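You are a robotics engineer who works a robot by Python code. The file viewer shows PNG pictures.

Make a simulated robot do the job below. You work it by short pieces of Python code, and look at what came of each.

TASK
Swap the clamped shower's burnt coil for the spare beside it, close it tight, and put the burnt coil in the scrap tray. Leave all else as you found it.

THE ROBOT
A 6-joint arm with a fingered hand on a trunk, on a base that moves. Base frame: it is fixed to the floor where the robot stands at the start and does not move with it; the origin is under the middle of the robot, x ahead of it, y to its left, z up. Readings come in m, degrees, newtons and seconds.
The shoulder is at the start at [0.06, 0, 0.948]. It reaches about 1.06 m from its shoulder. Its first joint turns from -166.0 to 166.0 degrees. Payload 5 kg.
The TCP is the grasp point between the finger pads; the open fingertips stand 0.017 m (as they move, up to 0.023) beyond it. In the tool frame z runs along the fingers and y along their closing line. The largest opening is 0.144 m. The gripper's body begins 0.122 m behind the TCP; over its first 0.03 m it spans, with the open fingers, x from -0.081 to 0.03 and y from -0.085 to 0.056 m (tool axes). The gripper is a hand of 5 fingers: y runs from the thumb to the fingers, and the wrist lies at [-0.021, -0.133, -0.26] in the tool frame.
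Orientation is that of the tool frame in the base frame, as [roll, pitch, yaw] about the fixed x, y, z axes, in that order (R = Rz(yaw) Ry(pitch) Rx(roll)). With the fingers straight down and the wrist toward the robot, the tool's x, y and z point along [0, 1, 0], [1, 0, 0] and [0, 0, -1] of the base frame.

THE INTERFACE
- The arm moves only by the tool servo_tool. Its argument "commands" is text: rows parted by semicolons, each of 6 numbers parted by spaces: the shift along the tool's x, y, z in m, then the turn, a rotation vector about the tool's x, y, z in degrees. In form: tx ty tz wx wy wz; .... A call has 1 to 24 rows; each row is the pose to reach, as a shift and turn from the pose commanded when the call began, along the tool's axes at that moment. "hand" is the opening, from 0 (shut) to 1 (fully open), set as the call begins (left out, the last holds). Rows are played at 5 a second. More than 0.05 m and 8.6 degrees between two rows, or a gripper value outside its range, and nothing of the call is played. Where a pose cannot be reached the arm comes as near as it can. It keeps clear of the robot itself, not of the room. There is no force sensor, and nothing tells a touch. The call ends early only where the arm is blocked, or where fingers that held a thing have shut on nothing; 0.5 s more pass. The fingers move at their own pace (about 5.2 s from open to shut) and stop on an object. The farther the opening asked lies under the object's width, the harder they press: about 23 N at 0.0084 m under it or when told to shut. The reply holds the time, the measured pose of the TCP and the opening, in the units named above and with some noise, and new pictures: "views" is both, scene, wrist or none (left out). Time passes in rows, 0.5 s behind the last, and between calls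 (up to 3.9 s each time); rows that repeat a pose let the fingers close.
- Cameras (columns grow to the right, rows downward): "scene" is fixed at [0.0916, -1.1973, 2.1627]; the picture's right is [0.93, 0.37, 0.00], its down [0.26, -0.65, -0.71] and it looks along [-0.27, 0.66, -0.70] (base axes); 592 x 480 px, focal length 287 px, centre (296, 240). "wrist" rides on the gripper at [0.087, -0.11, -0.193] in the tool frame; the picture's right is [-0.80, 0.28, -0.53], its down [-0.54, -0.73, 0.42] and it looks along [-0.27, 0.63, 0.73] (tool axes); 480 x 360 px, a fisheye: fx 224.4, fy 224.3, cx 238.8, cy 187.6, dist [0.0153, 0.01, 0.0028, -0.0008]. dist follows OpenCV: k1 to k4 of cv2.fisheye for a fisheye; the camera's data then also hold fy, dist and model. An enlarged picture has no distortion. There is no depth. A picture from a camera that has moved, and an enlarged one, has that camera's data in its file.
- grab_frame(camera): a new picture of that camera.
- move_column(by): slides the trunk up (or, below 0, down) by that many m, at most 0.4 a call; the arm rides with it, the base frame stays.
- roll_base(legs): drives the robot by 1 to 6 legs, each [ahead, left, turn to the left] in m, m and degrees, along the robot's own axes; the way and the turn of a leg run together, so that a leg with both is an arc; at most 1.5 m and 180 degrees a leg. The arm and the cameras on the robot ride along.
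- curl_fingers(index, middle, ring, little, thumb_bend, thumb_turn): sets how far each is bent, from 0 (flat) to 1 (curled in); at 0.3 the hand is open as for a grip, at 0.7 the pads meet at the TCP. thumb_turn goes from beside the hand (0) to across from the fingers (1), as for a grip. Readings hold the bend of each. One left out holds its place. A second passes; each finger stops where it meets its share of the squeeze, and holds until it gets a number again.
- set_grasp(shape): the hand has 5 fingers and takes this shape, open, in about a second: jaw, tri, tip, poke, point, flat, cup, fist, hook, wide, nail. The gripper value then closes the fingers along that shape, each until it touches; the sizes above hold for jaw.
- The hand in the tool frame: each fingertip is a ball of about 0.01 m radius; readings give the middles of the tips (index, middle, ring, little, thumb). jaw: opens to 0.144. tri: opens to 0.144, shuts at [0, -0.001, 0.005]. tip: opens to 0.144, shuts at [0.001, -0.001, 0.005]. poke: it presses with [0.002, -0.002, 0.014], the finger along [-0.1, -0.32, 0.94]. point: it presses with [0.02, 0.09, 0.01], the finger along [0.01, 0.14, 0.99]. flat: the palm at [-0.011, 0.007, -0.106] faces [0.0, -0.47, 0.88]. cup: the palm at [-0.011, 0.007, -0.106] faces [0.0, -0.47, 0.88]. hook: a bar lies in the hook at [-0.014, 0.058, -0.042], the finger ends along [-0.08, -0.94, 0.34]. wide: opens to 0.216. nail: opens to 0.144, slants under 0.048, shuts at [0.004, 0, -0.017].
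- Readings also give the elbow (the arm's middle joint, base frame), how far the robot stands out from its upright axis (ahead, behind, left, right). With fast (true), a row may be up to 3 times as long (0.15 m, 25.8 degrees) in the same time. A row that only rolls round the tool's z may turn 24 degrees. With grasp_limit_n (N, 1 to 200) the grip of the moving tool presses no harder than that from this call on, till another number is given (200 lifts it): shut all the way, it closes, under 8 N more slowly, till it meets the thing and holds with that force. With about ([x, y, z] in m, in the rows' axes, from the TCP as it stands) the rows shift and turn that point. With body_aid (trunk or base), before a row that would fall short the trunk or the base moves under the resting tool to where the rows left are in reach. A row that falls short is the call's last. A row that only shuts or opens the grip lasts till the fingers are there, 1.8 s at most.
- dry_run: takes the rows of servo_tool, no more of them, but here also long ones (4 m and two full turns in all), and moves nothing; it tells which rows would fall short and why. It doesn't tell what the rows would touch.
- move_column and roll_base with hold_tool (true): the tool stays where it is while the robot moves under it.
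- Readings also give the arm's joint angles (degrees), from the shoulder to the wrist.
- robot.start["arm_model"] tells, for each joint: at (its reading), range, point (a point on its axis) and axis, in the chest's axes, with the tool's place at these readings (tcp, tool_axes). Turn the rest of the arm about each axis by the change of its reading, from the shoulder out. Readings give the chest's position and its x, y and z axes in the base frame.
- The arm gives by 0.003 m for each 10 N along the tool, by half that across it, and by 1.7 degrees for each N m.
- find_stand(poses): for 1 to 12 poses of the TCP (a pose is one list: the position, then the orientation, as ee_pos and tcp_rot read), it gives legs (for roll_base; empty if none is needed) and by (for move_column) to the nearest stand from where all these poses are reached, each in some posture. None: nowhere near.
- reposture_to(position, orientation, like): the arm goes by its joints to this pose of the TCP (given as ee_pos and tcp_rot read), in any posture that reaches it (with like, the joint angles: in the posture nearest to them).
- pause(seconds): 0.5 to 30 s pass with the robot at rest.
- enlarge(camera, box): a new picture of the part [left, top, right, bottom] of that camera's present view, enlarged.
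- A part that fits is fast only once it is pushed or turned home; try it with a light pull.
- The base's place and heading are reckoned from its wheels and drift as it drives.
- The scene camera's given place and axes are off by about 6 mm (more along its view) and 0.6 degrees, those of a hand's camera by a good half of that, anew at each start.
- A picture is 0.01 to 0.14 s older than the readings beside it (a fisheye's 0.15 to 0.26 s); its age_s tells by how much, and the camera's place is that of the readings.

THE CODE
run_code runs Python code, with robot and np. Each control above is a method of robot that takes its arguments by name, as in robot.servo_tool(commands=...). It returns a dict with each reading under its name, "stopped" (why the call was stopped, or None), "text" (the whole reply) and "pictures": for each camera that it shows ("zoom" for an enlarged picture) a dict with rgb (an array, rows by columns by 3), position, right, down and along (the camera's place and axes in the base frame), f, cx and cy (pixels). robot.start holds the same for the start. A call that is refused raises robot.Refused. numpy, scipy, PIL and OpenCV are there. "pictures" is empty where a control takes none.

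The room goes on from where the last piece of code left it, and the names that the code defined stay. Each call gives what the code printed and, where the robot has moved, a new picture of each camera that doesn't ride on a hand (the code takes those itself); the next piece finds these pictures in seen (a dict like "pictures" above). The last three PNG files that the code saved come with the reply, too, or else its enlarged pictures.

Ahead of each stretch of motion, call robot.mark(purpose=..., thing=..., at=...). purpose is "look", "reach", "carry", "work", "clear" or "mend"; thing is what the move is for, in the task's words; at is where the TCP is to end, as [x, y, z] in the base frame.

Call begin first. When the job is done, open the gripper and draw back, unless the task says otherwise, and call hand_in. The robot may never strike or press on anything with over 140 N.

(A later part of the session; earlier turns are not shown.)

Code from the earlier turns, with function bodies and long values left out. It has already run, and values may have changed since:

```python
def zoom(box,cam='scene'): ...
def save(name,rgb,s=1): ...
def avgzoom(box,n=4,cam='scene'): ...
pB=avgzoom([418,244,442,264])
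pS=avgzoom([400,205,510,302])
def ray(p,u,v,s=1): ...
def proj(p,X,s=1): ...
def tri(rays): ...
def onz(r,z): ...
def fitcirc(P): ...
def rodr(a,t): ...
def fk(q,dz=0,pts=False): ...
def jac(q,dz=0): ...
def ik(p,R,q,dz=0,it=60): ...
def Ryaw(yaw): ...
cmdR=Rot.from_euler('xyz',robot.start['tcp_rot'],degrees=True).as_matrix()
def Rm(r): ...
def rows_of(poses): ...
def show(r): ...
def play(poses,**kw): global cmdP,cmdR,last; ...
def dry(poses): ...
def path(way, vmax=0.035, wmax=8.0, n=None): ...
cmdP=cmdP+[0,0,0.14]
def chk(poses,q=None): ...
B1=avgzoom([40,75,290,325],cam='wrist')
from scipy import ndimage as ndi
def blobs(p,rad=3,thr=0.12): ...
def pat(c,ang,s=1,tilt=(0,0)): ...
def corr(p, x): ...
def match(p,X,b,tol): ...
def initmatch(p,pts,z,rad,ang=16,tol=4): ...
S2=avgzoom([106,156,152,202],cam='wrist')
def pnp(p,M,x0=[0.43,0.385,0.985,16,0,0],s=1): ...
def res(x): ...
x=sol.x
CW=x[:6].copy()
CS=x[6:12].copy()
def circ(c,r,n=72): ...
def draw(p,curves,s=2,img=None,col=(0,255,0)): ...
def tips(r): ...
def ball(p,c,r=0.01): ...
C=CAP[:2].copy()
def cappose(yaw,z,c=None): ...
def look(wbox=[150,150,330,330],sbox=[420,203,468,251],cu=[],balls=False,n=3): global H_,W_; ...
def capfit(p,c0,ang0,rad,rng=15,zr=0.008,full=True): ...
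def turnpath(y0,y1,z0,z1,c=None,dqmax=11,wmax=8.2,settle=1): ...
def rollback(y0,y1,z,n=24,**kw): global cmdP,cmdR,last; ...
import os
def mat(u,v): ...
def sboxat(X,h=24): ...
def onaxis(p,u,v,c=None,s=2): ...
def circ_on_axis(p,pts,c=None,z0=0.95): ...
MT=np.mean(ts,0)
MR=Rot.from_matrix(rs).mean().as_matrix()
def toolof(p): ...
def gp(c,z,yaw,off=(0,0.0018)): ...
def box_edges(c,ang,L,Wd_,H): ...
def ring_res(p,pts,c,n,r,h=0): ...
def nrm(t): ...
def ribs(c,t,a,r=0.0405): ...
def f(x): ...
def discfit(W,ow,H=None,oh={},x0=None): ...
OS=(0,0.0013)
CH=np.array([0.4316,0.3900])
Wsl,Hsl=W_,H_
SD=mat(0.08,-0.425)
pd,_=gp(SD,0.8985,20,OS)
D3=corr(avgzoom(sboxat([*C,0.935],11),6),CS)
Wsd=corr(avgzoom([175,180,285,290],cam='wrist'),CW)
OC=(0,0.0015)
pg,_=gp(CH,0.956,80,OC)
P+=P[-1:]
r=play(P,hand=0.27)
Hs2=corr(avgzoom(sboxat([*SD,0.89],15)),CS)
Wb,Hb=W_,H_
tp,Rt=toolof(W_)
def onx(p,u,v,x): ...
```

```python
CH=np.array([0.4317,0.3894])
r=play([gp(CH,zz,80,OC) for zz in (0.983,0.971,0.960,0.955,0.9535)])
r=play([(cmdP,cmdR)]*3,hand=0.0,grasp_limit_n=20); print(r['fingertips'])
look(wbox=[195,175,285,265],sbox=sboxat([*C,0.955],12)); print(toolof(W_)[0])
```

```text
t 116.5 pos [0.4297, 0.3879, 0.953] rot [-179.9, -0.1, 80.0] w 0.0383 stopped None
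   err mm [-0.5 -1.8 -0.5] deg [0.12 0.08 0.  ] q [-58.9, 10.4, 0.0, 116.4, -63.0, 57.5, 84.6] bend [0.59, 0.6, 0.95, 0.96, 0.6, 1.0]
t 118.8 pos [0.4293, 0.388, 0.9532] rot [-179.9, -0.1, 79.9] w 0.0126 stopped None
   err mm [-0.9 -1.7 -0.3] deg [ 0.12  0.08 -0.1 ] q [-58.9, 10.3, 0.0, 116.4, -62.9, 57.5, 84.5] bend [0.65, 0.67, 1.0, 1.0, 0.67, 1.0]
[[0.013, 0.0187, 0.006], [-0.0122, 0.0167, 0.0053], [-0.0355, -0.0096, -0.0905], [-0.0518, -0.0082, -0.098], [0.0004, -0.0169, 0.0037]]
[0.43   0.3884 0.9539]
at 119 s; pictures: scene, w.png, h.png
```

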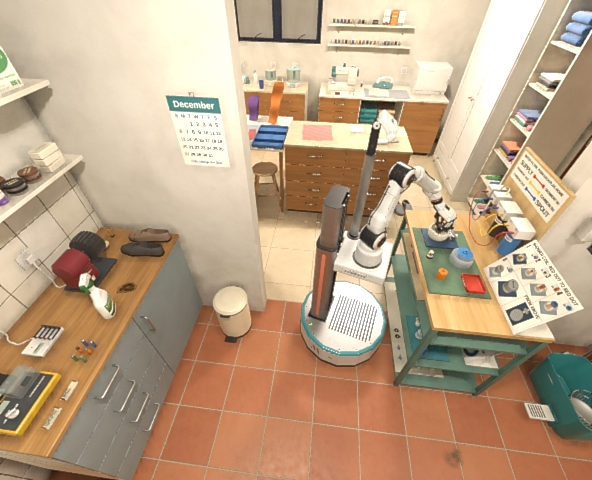

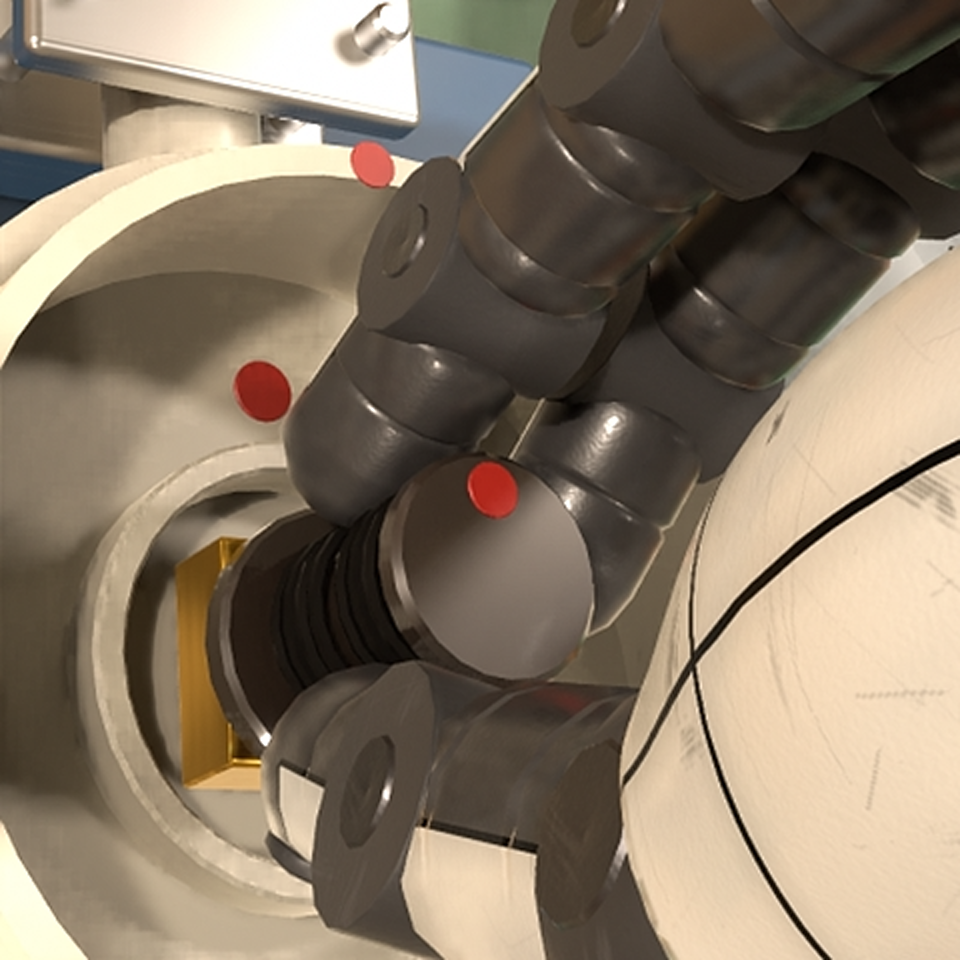

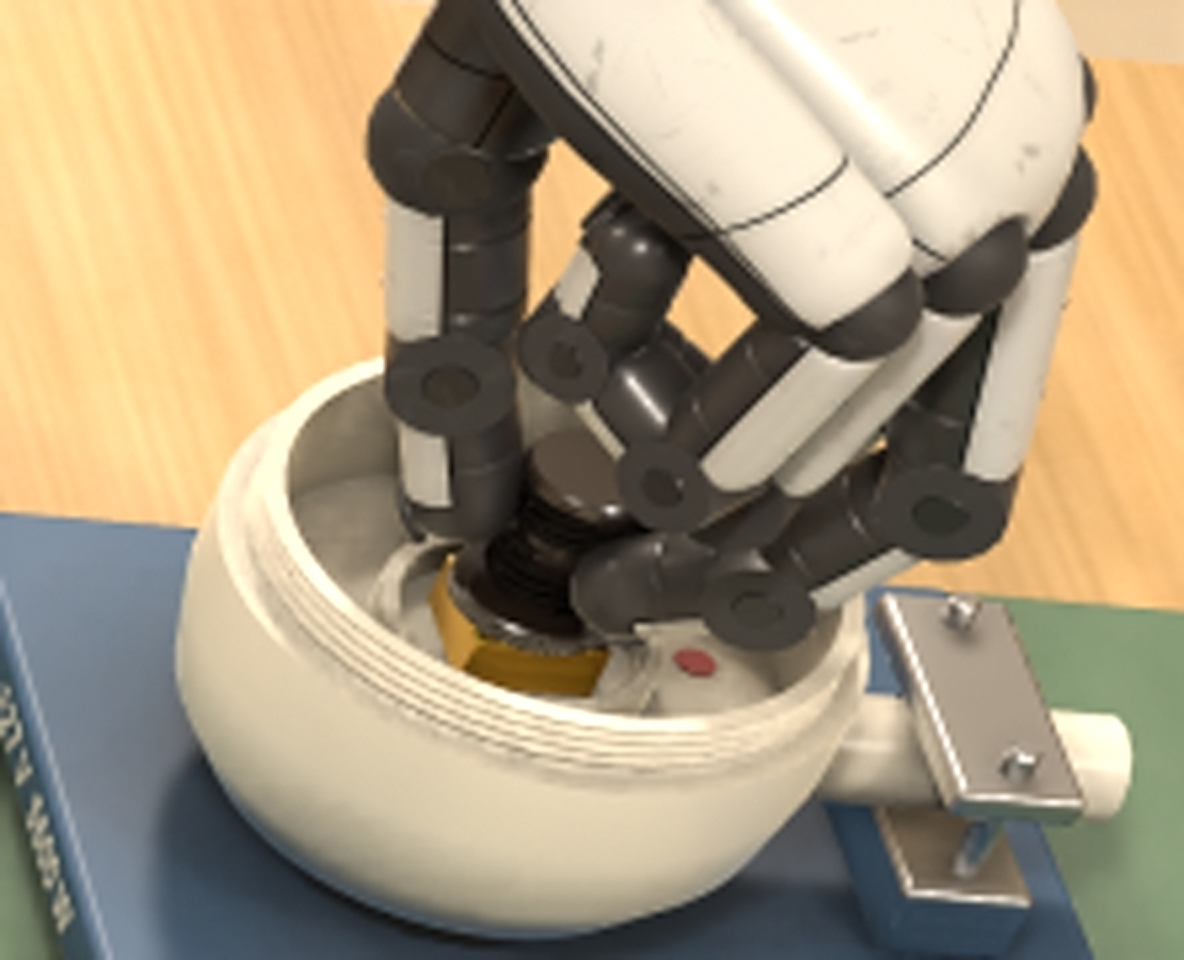

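```python
Wbg,Hbg=W_,H_; COIL_TCP=cmdP.copy()
robot.mark(purpose='work',thing='burnt coil',at=list(cmdP+[0,0,0.022]))
r=play([gp(CH,0.9535+d,80,OC) for d in (0.0015,0.0035,0.006,0.009,0.012,0.016,0.02,0.022)]); print(r['fingertips'])
look(wbox=[190,185,280,275],sbox=sboxat([*C,0.955],12)); print(toolof(W_)[0])
```

```text
t 120.8 pos [0.4311, 0.3899, 0.9768] rot [-179.9, -0.1, 79.9] w 0.0123 stopped None
   err mm [0.9 0.2 1.3] deg [ 0.12  0.08 -0.1 ] q [-58.8, 8.6, 0.0, 115.1, -61.9, 60.0, 80.9] bend [0.65, 0.67, 1.0, 1.0, 0.67, 1.0]
[[0.0134, 0.0164, 0.0066], [-0.0122, 0.0167, 0.0053], [-0.0369, -0.0059, -0.0928], [-0.0522, -0.0083, -0.0998], [0.0004, -0.0169, 0.0037]]
[0.4313 0.3895 0.9771]
at 121 s; pictures: scene, w.png, h.png
```

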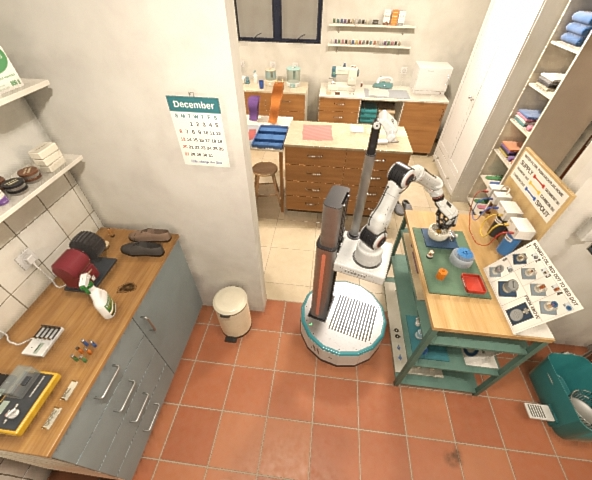

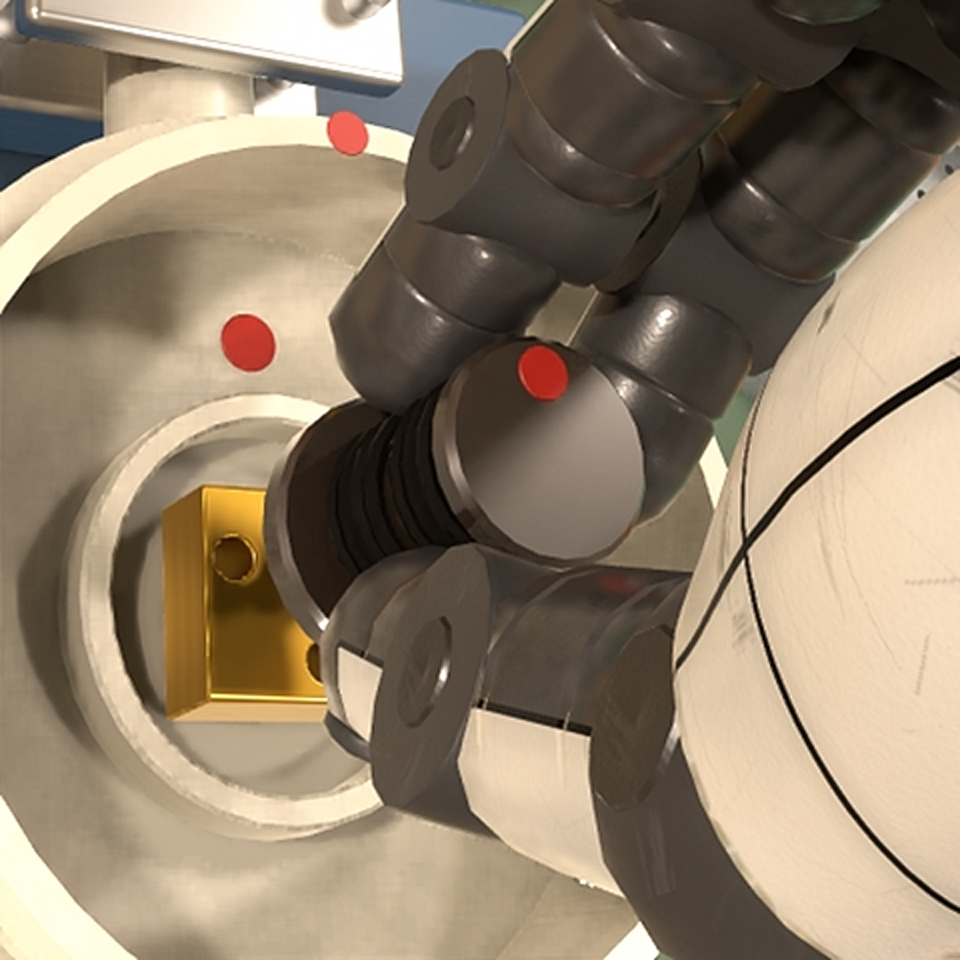

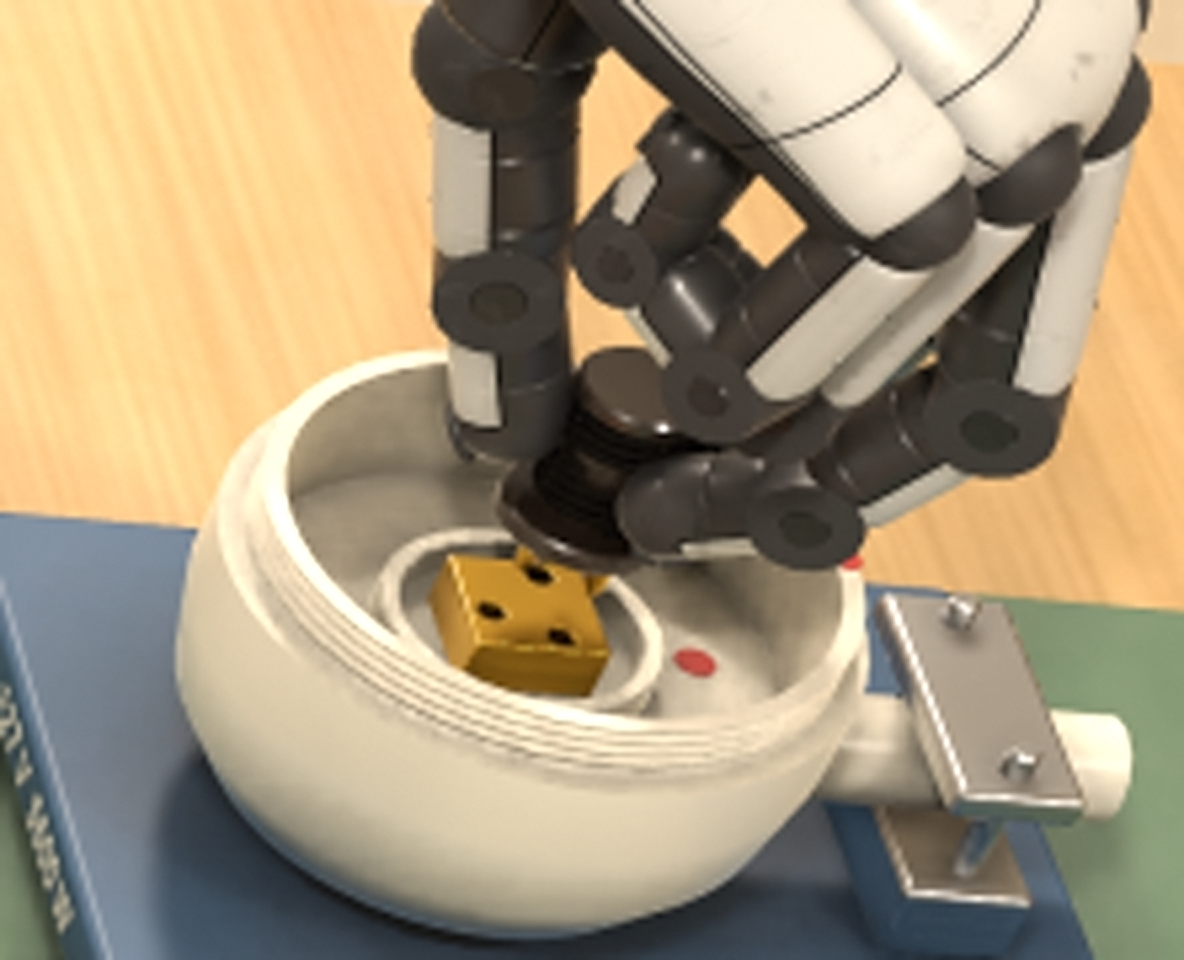

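```python
Wbl,Hbl=W_,H_
ps=corr(pS,CS); b1=corr(B1,CW+x[17:35].reshape(3,6)[1]) if len(x)>35 else corr(B1,CW)
print(tri([ray(ps,667,678,2),ray(b1,718,255,2)]))
TR=np.mean([onz(ray(ps,u,v,2),0.873) for u,v in ((662,676),(835,688),(722,842),(912,857))],0); print(TR)
pd,_=gp(TR,0.891,30,OC)
robot.mark(purpose='carry',thing='burnt coil',at=list(pd))
P=path([(*cmdP,80),(cmdP[0]+0.006,cmdP[1]-0.008,1.008,78),(0.53,0.25,1.015,55),(0.63,0.11,0.985,34),(pd[0],pd[1],0.935,30),(pd[0],pd[1],0.906,30)],vmax=0.028,wmax=6)+[gp(TR,zz,30,OC) for zz in (0.898,0.893,0.8915)]
chk(P); print([p.round(3) for p,_ in P[:5]]); r=play(P); print(r['fingertips'])
look(wbox=[170,180,290,300],sbox=sboxat([*TR[:2],0.87],17)); print(toolof(W_)[0])
D4=corr(avgzoom(sboxat([*C,0.955],12),6),CS); save('d.png',D4['rgb'][200:400,150:400],4)
```

```text
(array([0.5906, 0.1259, 0.8735]), [0.0008154539597924925, 0.0008154539597925882])
[0.6498 0.0847 0.873 ]
n 21 err 0.0 minsv 0.106 maxdq 3.6 q [-21.  28.   0. 102. -64.  64.  93.]
[array([0.432, 0.388, 0.99 ]), array([0.441, 0.376, 1.009]), array([0.456, 0.354, 1.012]), array([0.472, 0.332, 1.013]), array([0.488, 0.309, 1.014])]
t 125.1 pos [0.6486, 0.0861, 0.8914] rot [-179.8, 0.3, 30.3] w 0.012 stopped None
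   err mm [-0.4  0.1 -0.1] deg [0.02 0.36 0.3 ] q [-20.6, 27.3, 0.0, 102.2, -63.9, 63.4, 92.8] bend [0.65, 0.67, 1.0, 1.0, 0.67, 1.0]
[[0.0127, 0.0179, 0.0058], [-0.0122, 0.0167, 0.0053], [-0.0369, -0.0059, -0.0928], [-0.0522, -0.0083, -0.0998], [0.0006, -0.0173, 0.0039]]
[0.6487 0.0845 0.8922]
at 125 s; pictures: scene, w.png, h.png, d.png
```

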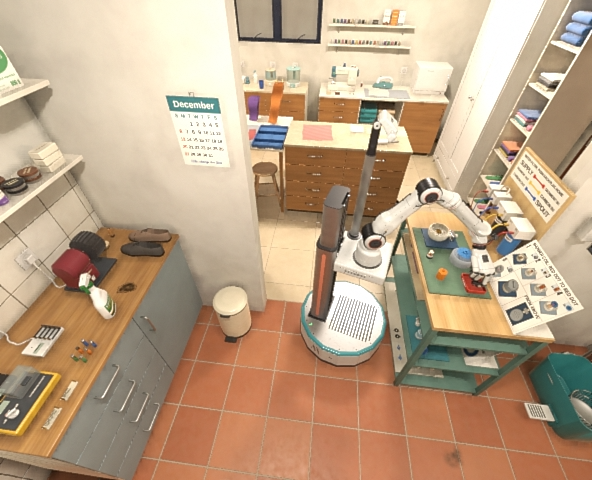

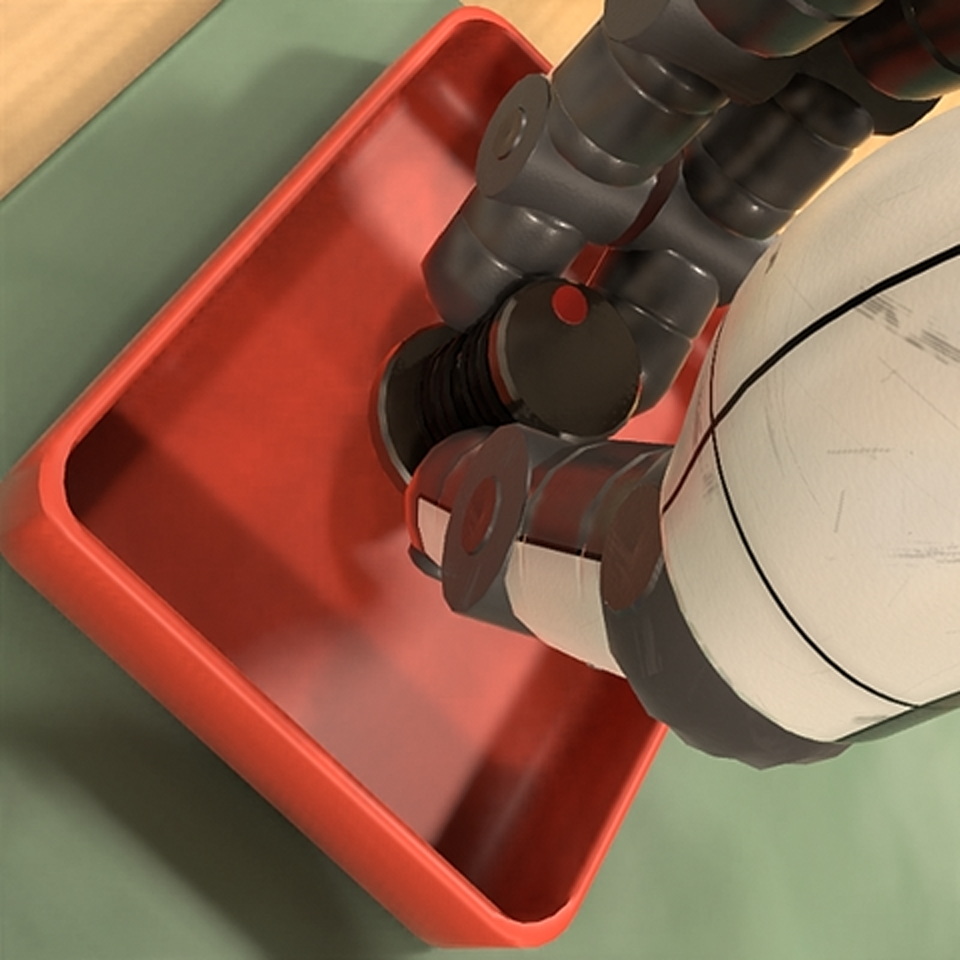

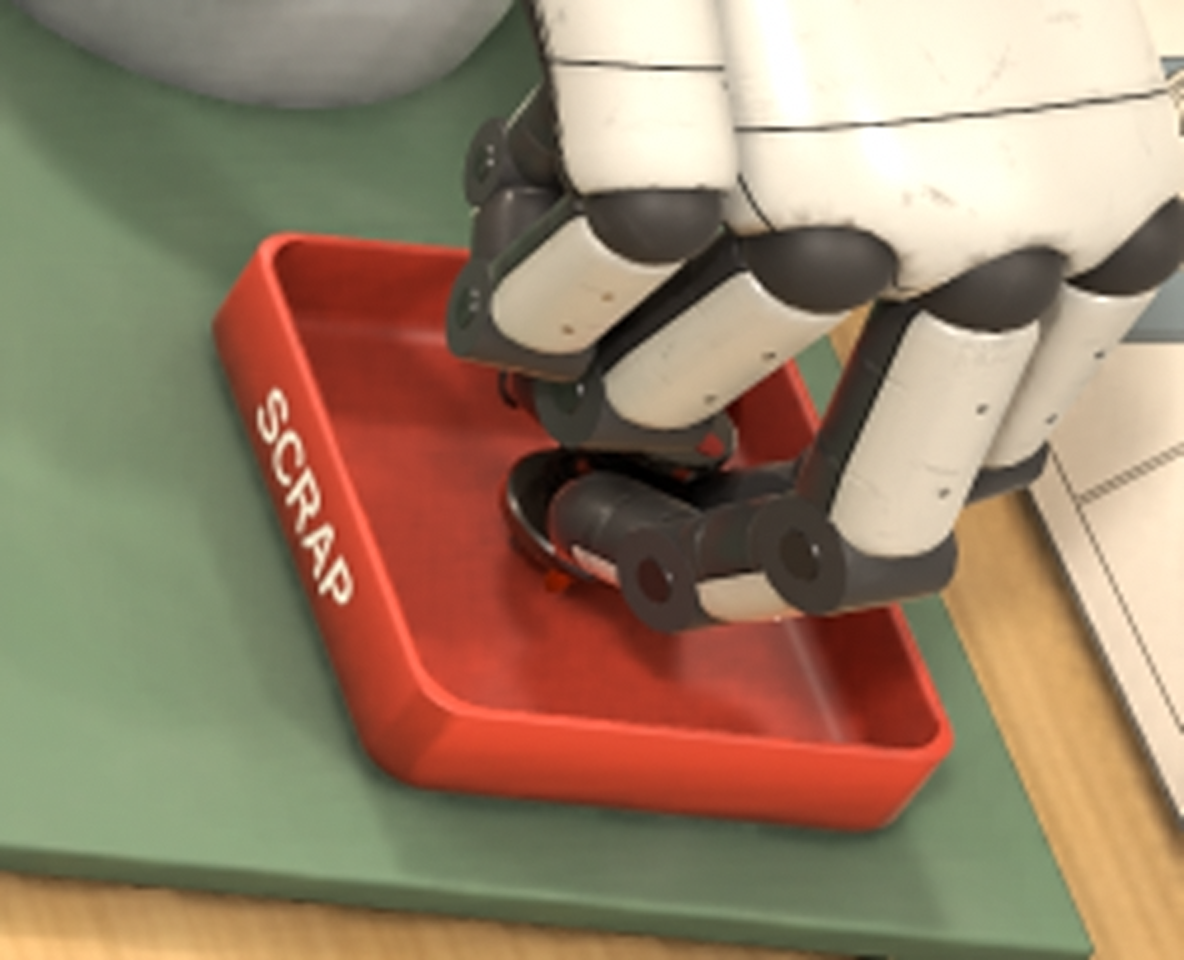

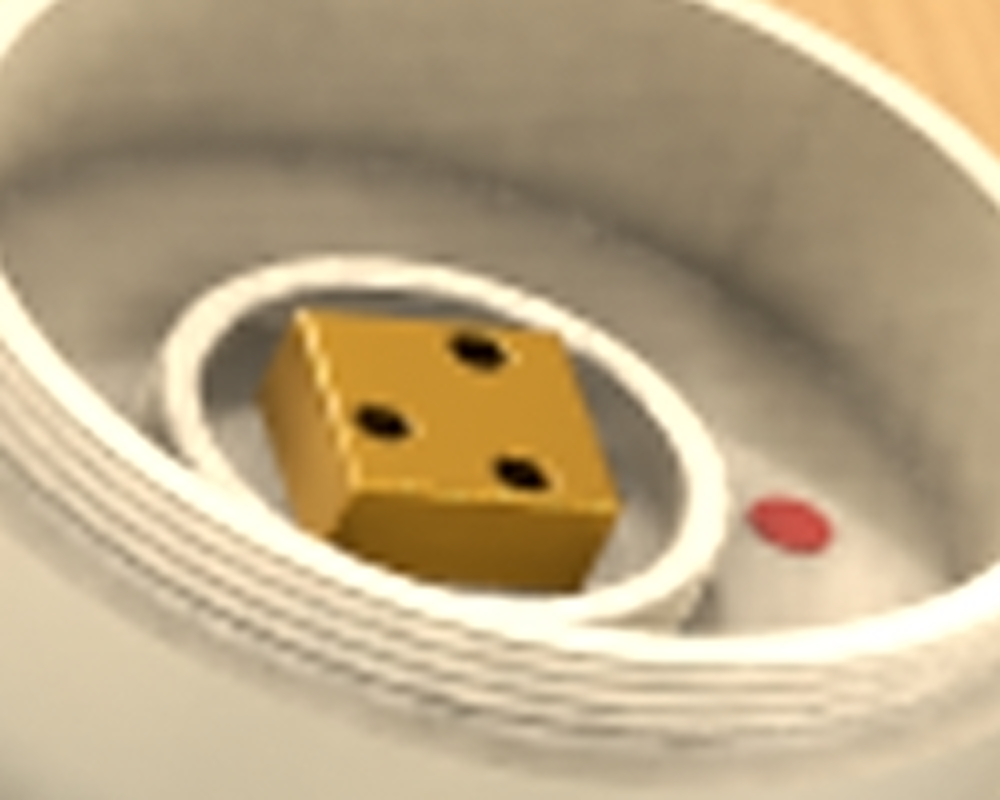

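```python
r=play([gp(TR,0.890,30,OC)])
robot.mark(purpose='clear',thing='burnt coil',at=[cmdP[0],cmdP[1],0.93])
r=play([(cmdP,cmdR)],hand=0.28); print(r['fingertips'])
look(wbox=[170,180,290,300],sbox=sboxat([*TR[:2],0.87],17)); os.remove('h.png'); save('w.png',W_['rgb'])
s2=corr(S2,CW); pb=corr(pB,CS)
dot=tri([ray(s2,482.5,420,2),ray(pb,698,407,2)]); print(dot)
zt=dot[0][2]-0.0005
c,rr,sd=fitcirc([onz(ray(s2,u,v,2),zt) for u,v in [(515,252),(600,272),(655,320),(672,380),(640,445),(560,474),(480,461),(415,415),(389,350),(430,277)]]); print(c,rr,sd)
d=onz(ray(s2,482.5,420,2),zt+0.0004)[:2]-c; print(np.linalg.norm(d),np.degrees(np.arctan2(d[1],d[0])))
c2,rr,sd=fitcirc([onz(ray(s2,u,v,2),zt-0.002) for u,v in [(515,252),(600,272),(659,320),(679,380),(650,455),(560,487),(480,474),(410,425),(381,355),(430,277)]]); print(c2,rr,sd)
d=onz(ray(s2,482.5,420,2),zt+0.0004)[:2]-c2; print(np.linalg.norm(d),np.degrees(np.arctan2(d[1],d[0])))
Hsp=corr(avgzoom(sboxat([*c,0.88],12),6),CS); save('d.png',Hsp['rgb'][130:330,180:430],4)
SP=c.copy()
```

```text
t 125.7 pos [0.6487, 0.0857, 0.891] rot [-179.8, 0.0, 30.3] w 0.0121 stopped None
   err mm [-0.3 -0.3  1. ] deg [0.17 0.1  0.3 ] q [-20.5, 27.3, 0.0, 102.4, -64.0, 63.1, 93.1] bend [0.65, 0.67, 1.0, 1.0, 0.67, 1.0]
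t 127.4 pos [0.6499, 0.0858, 0.8888] rot [-179.8, 0.2, 30.1] w 0.0391 stopped None
   err mm [ 0.9 -0.2 -1.2] deg [0.07 0.27 0.1 ] q [-20.5, 27.6, 0.0, 102.3, -64.0, 63.1, 93.2] bend [0.58, 0.59, 0.96, 0.96, 0.59, 1.0]
[[0.0129, 0.03, 0.006], [-0.0132, 0.0305, 0.0055], [-0.0344, -0.0107, -0.0803], [-0.0515, -0.0116, -0.087], [0.0002, -0.0321, 0.0037]]
(array([0.4172, 0.2142, 0.8969]), [0.00012288002706446147, 0.00012288002706448465])
[0.4092 0.2119] 0.01195386075316646 5.4339869514210764e-05
0.008167157285467509 16.52881198892992
[0.4087 0.2118] 0.012665089614731855 0.00011196991435005011
0.008677949060394449 15.916556408434865
at 127 s; pictures: scene, w.png, d.png
```

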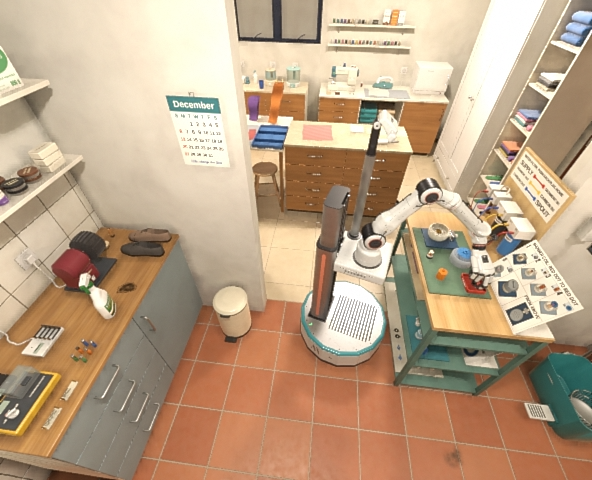

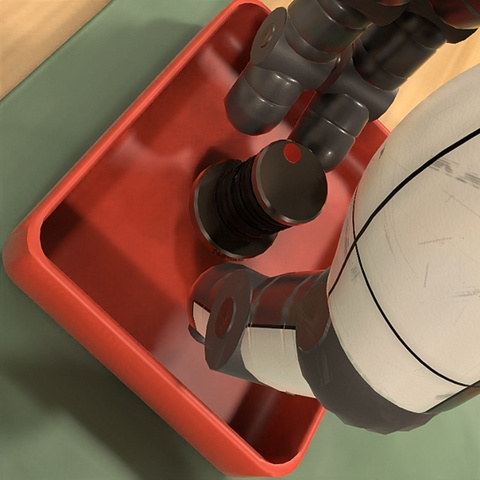

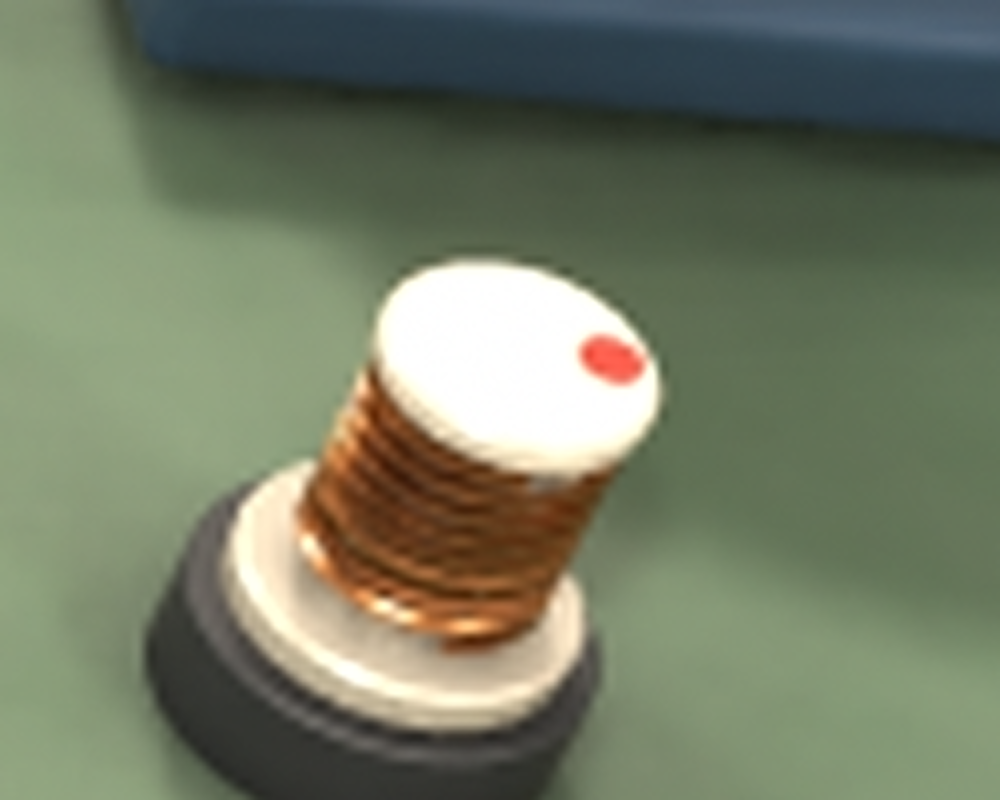

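```python
SPc=SP+[-0.0004,-0.0004]
pg,_=gp(SPc,0.891,80,OC)
P0=[(cmdP+[0,0,d],cmdR) for d in (0.007,0.021)]
P=P0+path([(*(cmdP+[0,0,0.021]),30),(cmdP[0]-0.01,cmdP[1]+0.005,0.945,32),(0.53,0.148,0.985,55),(pg[0]+0.012,pg[1]-0.006,0.96,77),(pg[0],pg[1],0.928,80)],vmax=0.026,wmax=6)
P+=P[-1:]
q=chk(P); chk([gp(SPc,zz,80,OC) for zz in (0.92,0.91,0.9,0.891)],q)
r=dry(P[::3]+[gp(SPc,0.889,80,OC)])
```

```text
n 17 err 0.0 minsv 0.079 maxdq 4.8 q [-45. -10.   0. 143. -67.  43.  87.]
n 4 err 0.0 minsv 0.071 maxdq 3.2 q [-45.  -4.   0. 145. -74.  39.  99.]
every row is in reach
fingertips at the last pose, as now bent (base frame): [[0.439, 0.219, 0.883], [0.434, 0.194, 0.883], [0.39, 0.179, 0.969], [0.387, 0.163, 0.977], [0.376, 0.217, 0.885]]
at 127 s; pictures: scene
```

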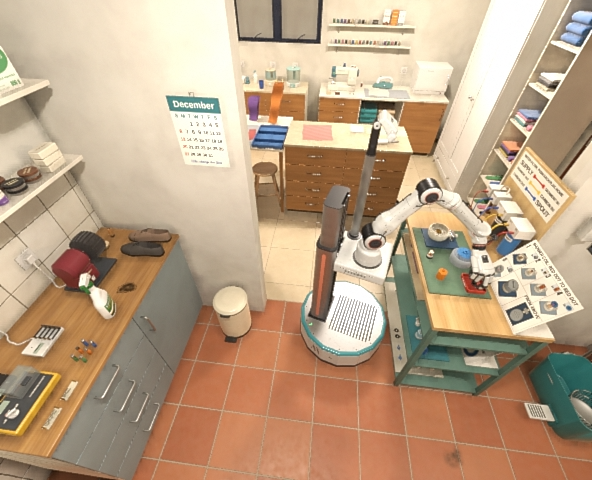

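```python
robot.mark(purpose='reach',thing='spare coil',at=list(pg))
r=play(P)
look(wbox=[180,195,270,285],sbox=sboxat([*SP,0.895],12)); print(toolof(W_)[0])
def reds(p,minA=60):
    im=p['rgb'].astype(float); m=(im[...,0]>1.7*im[...,1])&(im[...,0]>1.7*im[...,2])&(im[...,0]>90)&(np.abs(im[...,1]-im[...,2])<0.14*im[...,0])
    m=ndi.binary_opening(m); lab,n=ndi.label(m); out=[]
    for i in range(1,n+1):
        yy,xx=np.nonzero(lab==i)
        if minA<len(yy)<1500: out.append((xx.mean()*2+0.5,yy.mean()*2+0.5,len(yy)))
    return np.array(out)
print(reds(W_),reds(H_),reds(Wb),reds(Hb))
save('w.png',np.hstack([W_['rgb'],Wb['rgb']]),2)
```

```text
t 131.7 pos [0.4081, 0.2112, 0.9263] rot [-179.7, 0.0, 79.8] w 0.0391 stopped None
   err mm [ 0.8 -0.5 -1.7] deg [ 0.05  0.3  -0.2 ] q [-44.8, -10.0, 0.0, 143.6, -66.0, 42.6, 86.6] bend [0.58, 0.59, 0.95, 0.96, 0.59, 1.0]
[0.4092 0.2103 0.9279]
[[485.0407 357.7153 418.    ]] [[633.2257 471.4204 113.    ]] [[406.88    87.1733 300.    ]
 [315.5896 280.3769 536.    ]
 [495.7402 383.6951 487.    ]] [[637.9198 469.8827 162.    ]
 [845.4709 558.8689 103.    ]
 [694.9111 662.0222 180.    ]]
at 132 s; pictures: scene, h.png, w.png
```

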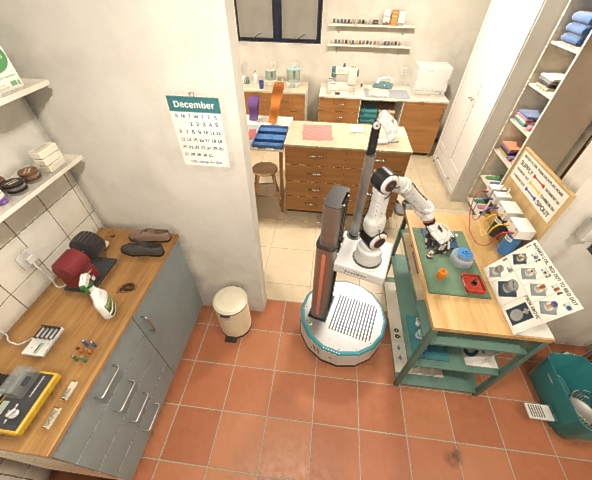

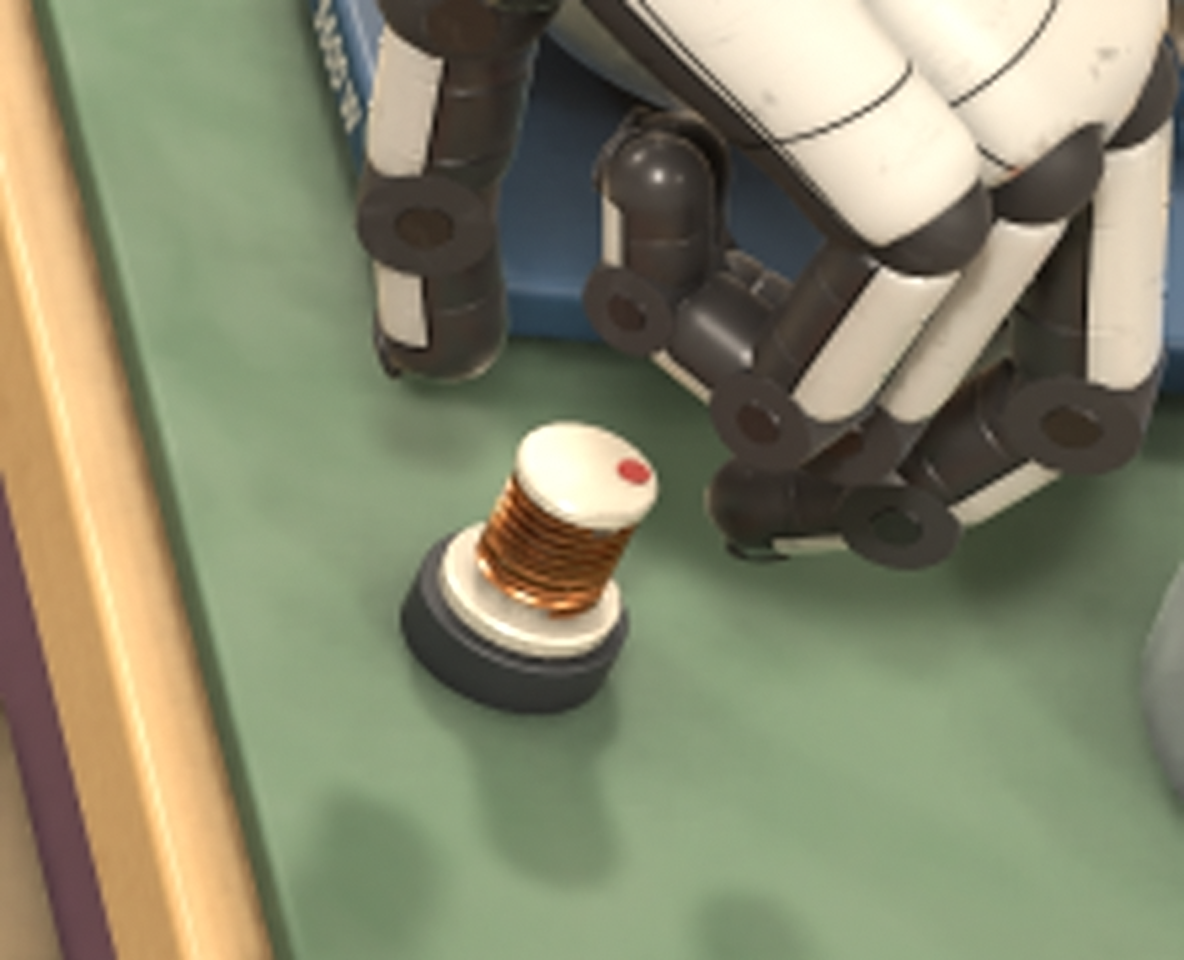

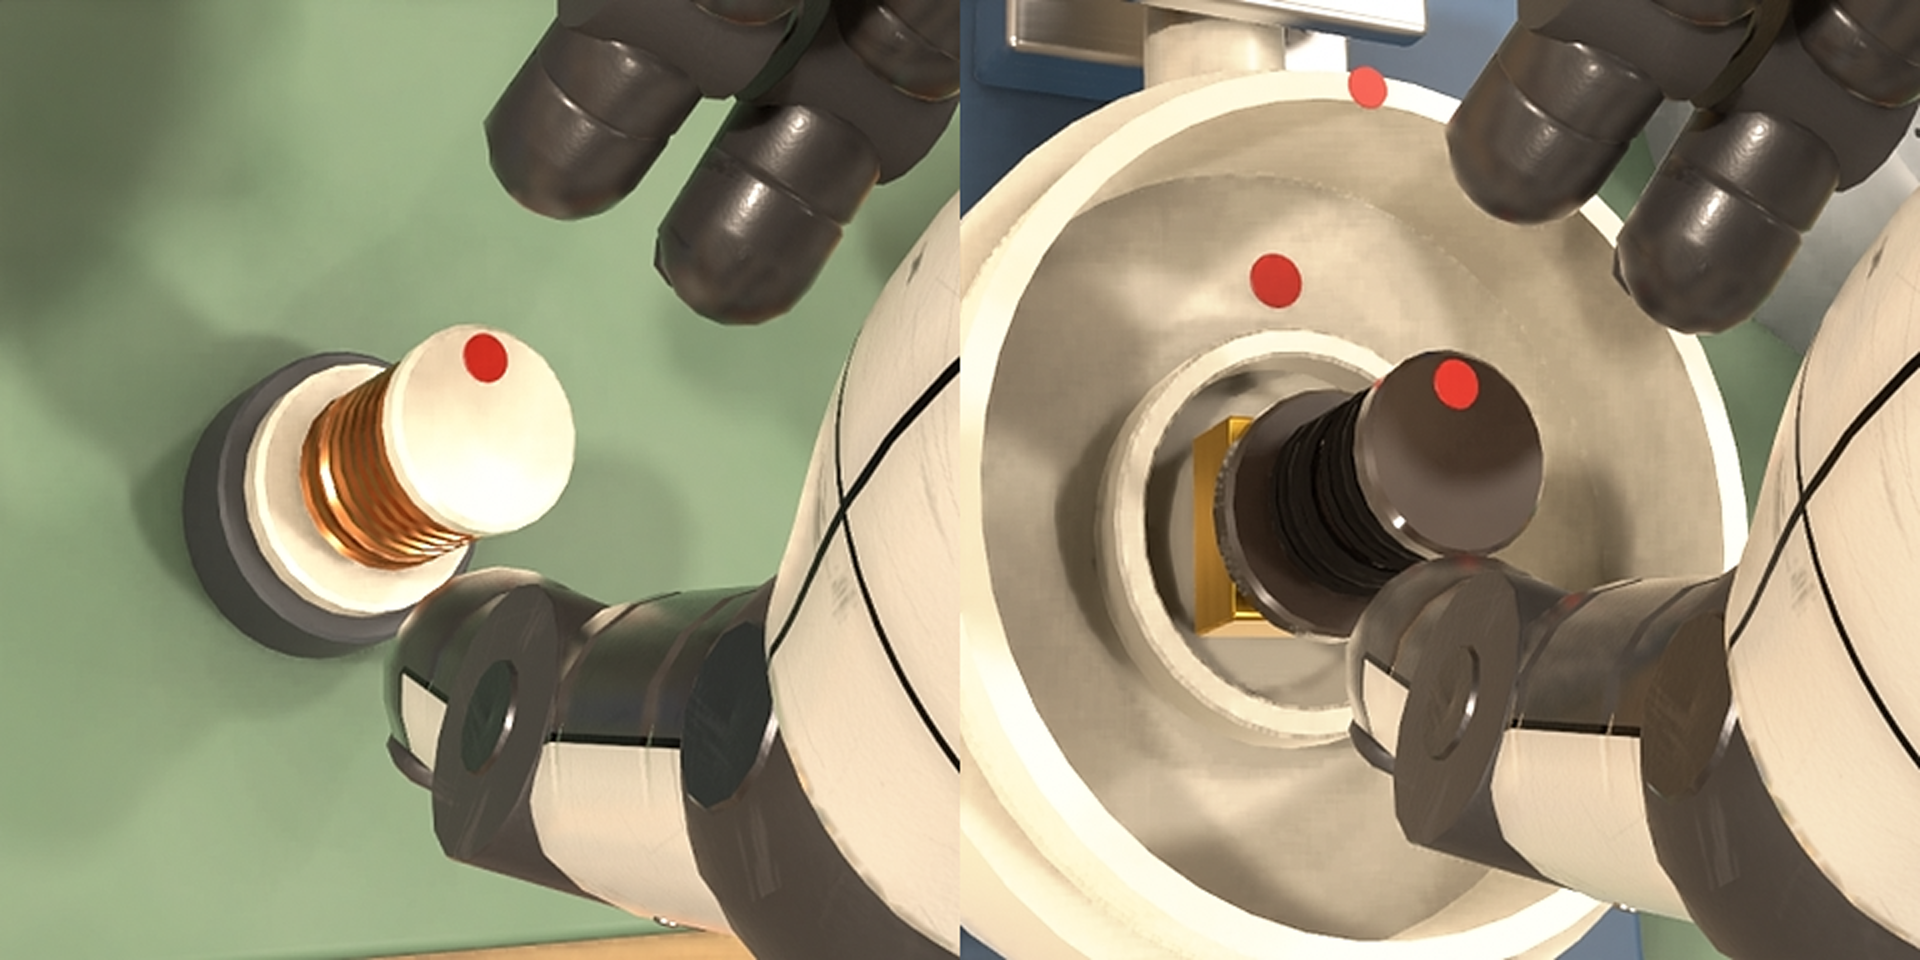

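```python
def toolcam(p):
    q=dict(p); q['position']=MT.copy(); q['right'],q['down'],q['along']=MR.T; return q
def intool(p,u,v,z): return onz(ray(toolcam(p),u,v,2),z)
Wsp=W_
print('burnt hover',intool(Wb,495.7,383.7,0.990-0.9595))
print('burnt grip',reds(Wbg),intool(Wbg,492,489,0.9535-0.9595))
print('burnt lifted',reds(Wbl),intool(Wbl,543,372,0.9535-0.9595))
print('spare',intool(Wsp,485,357.7,0.927-0.8969))
print(tri([ray(W_,485,357.7,2),ray(H_,633.2,471.4,2)]))
```

```text
burnt hover [0.0017 0.0086 0.0305]
burnt grip [[371.9641 164.6768 362.    ]
 [262.2428 390.9811 661.    ]
 [492.2391 489.7348 575.    ]] [ 0.0035  0.0107 -0.006 ]
burnt lifted [[347.0806 132.9164 341.    ]
 [247.7567 342.5633 600.    ]
 [543.0108 373.1331 556.    ]] [ 0.0042  0.0112 -0.006 ]
spare [0.0043 0.0106 0.0301]
(array([0.4183, 0.2131, 0.8983]), [0.001520663256680402, 0.0015206632566803525])
at 132 s; pictures: none, as the robot has not moved
```

```python
pt=cmdP+cmdR@np.array([0.0003,0,0])
r=play([(np.array([pt[0],pt[1],zz]),cmdR) for zz in (0.921,0.909,0.898,0.893,0.8915)])
r=play([(cmdP,cmdR)]*3,hand=0.0,grasp_limit_n=20); print(r['fingertips'])
look(wbox=[195,175,285,265],sbox=sboxat([*SP,0.895],12)); print(toolof(W_)[0],reds(W_))
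save('w.png',np.hstack([W_['rgb'],Wbg['rgb']]),2)
```

```text
t 133.0 pos [0.4086, 0.2107, 0.8918] rot [-179.7, 0.0, 79.7] w 0.0391 stopped None
   err mm [ 1.2 -1.3  0.3] deg [ 0.05  0.3  -0.3 ] q [-44.8, -4.7, 0.0, 145.1, -73.1, 38.6, 97.7] bend [0.58, 0.59, 0.95, 0.96, 0.59, 1.0]
t 135.3 pos [0.4085, 0.2105, 0.8918] rot [-179.7, 0.0, 79.8] w 0.0153 stopped None
   err mm [ 1.1 -1.5  0.3] deg [ 0.05  0.3  -0.2 ] q [-44.8, -4.8, 0.0, 145.1, -73.2, 38.6, 97.8] bend [0.67, 0.68, 1.0, 1.0, 0.64, 1.0]
[[0.0124, 0.0147, 0.0061], [-0.0138, 0.0147, 0.0051], [-0.035, -0.0094, -0.0901], [-0.0524, -0.0088, -0.0979], [0.0001, -0.0199, 0.0038]]
[0.4079 0.2101 0.8919] [[487.5453 510.0887 530.    ]]
at 135 s; pictures: scene, h.png, w.png
```

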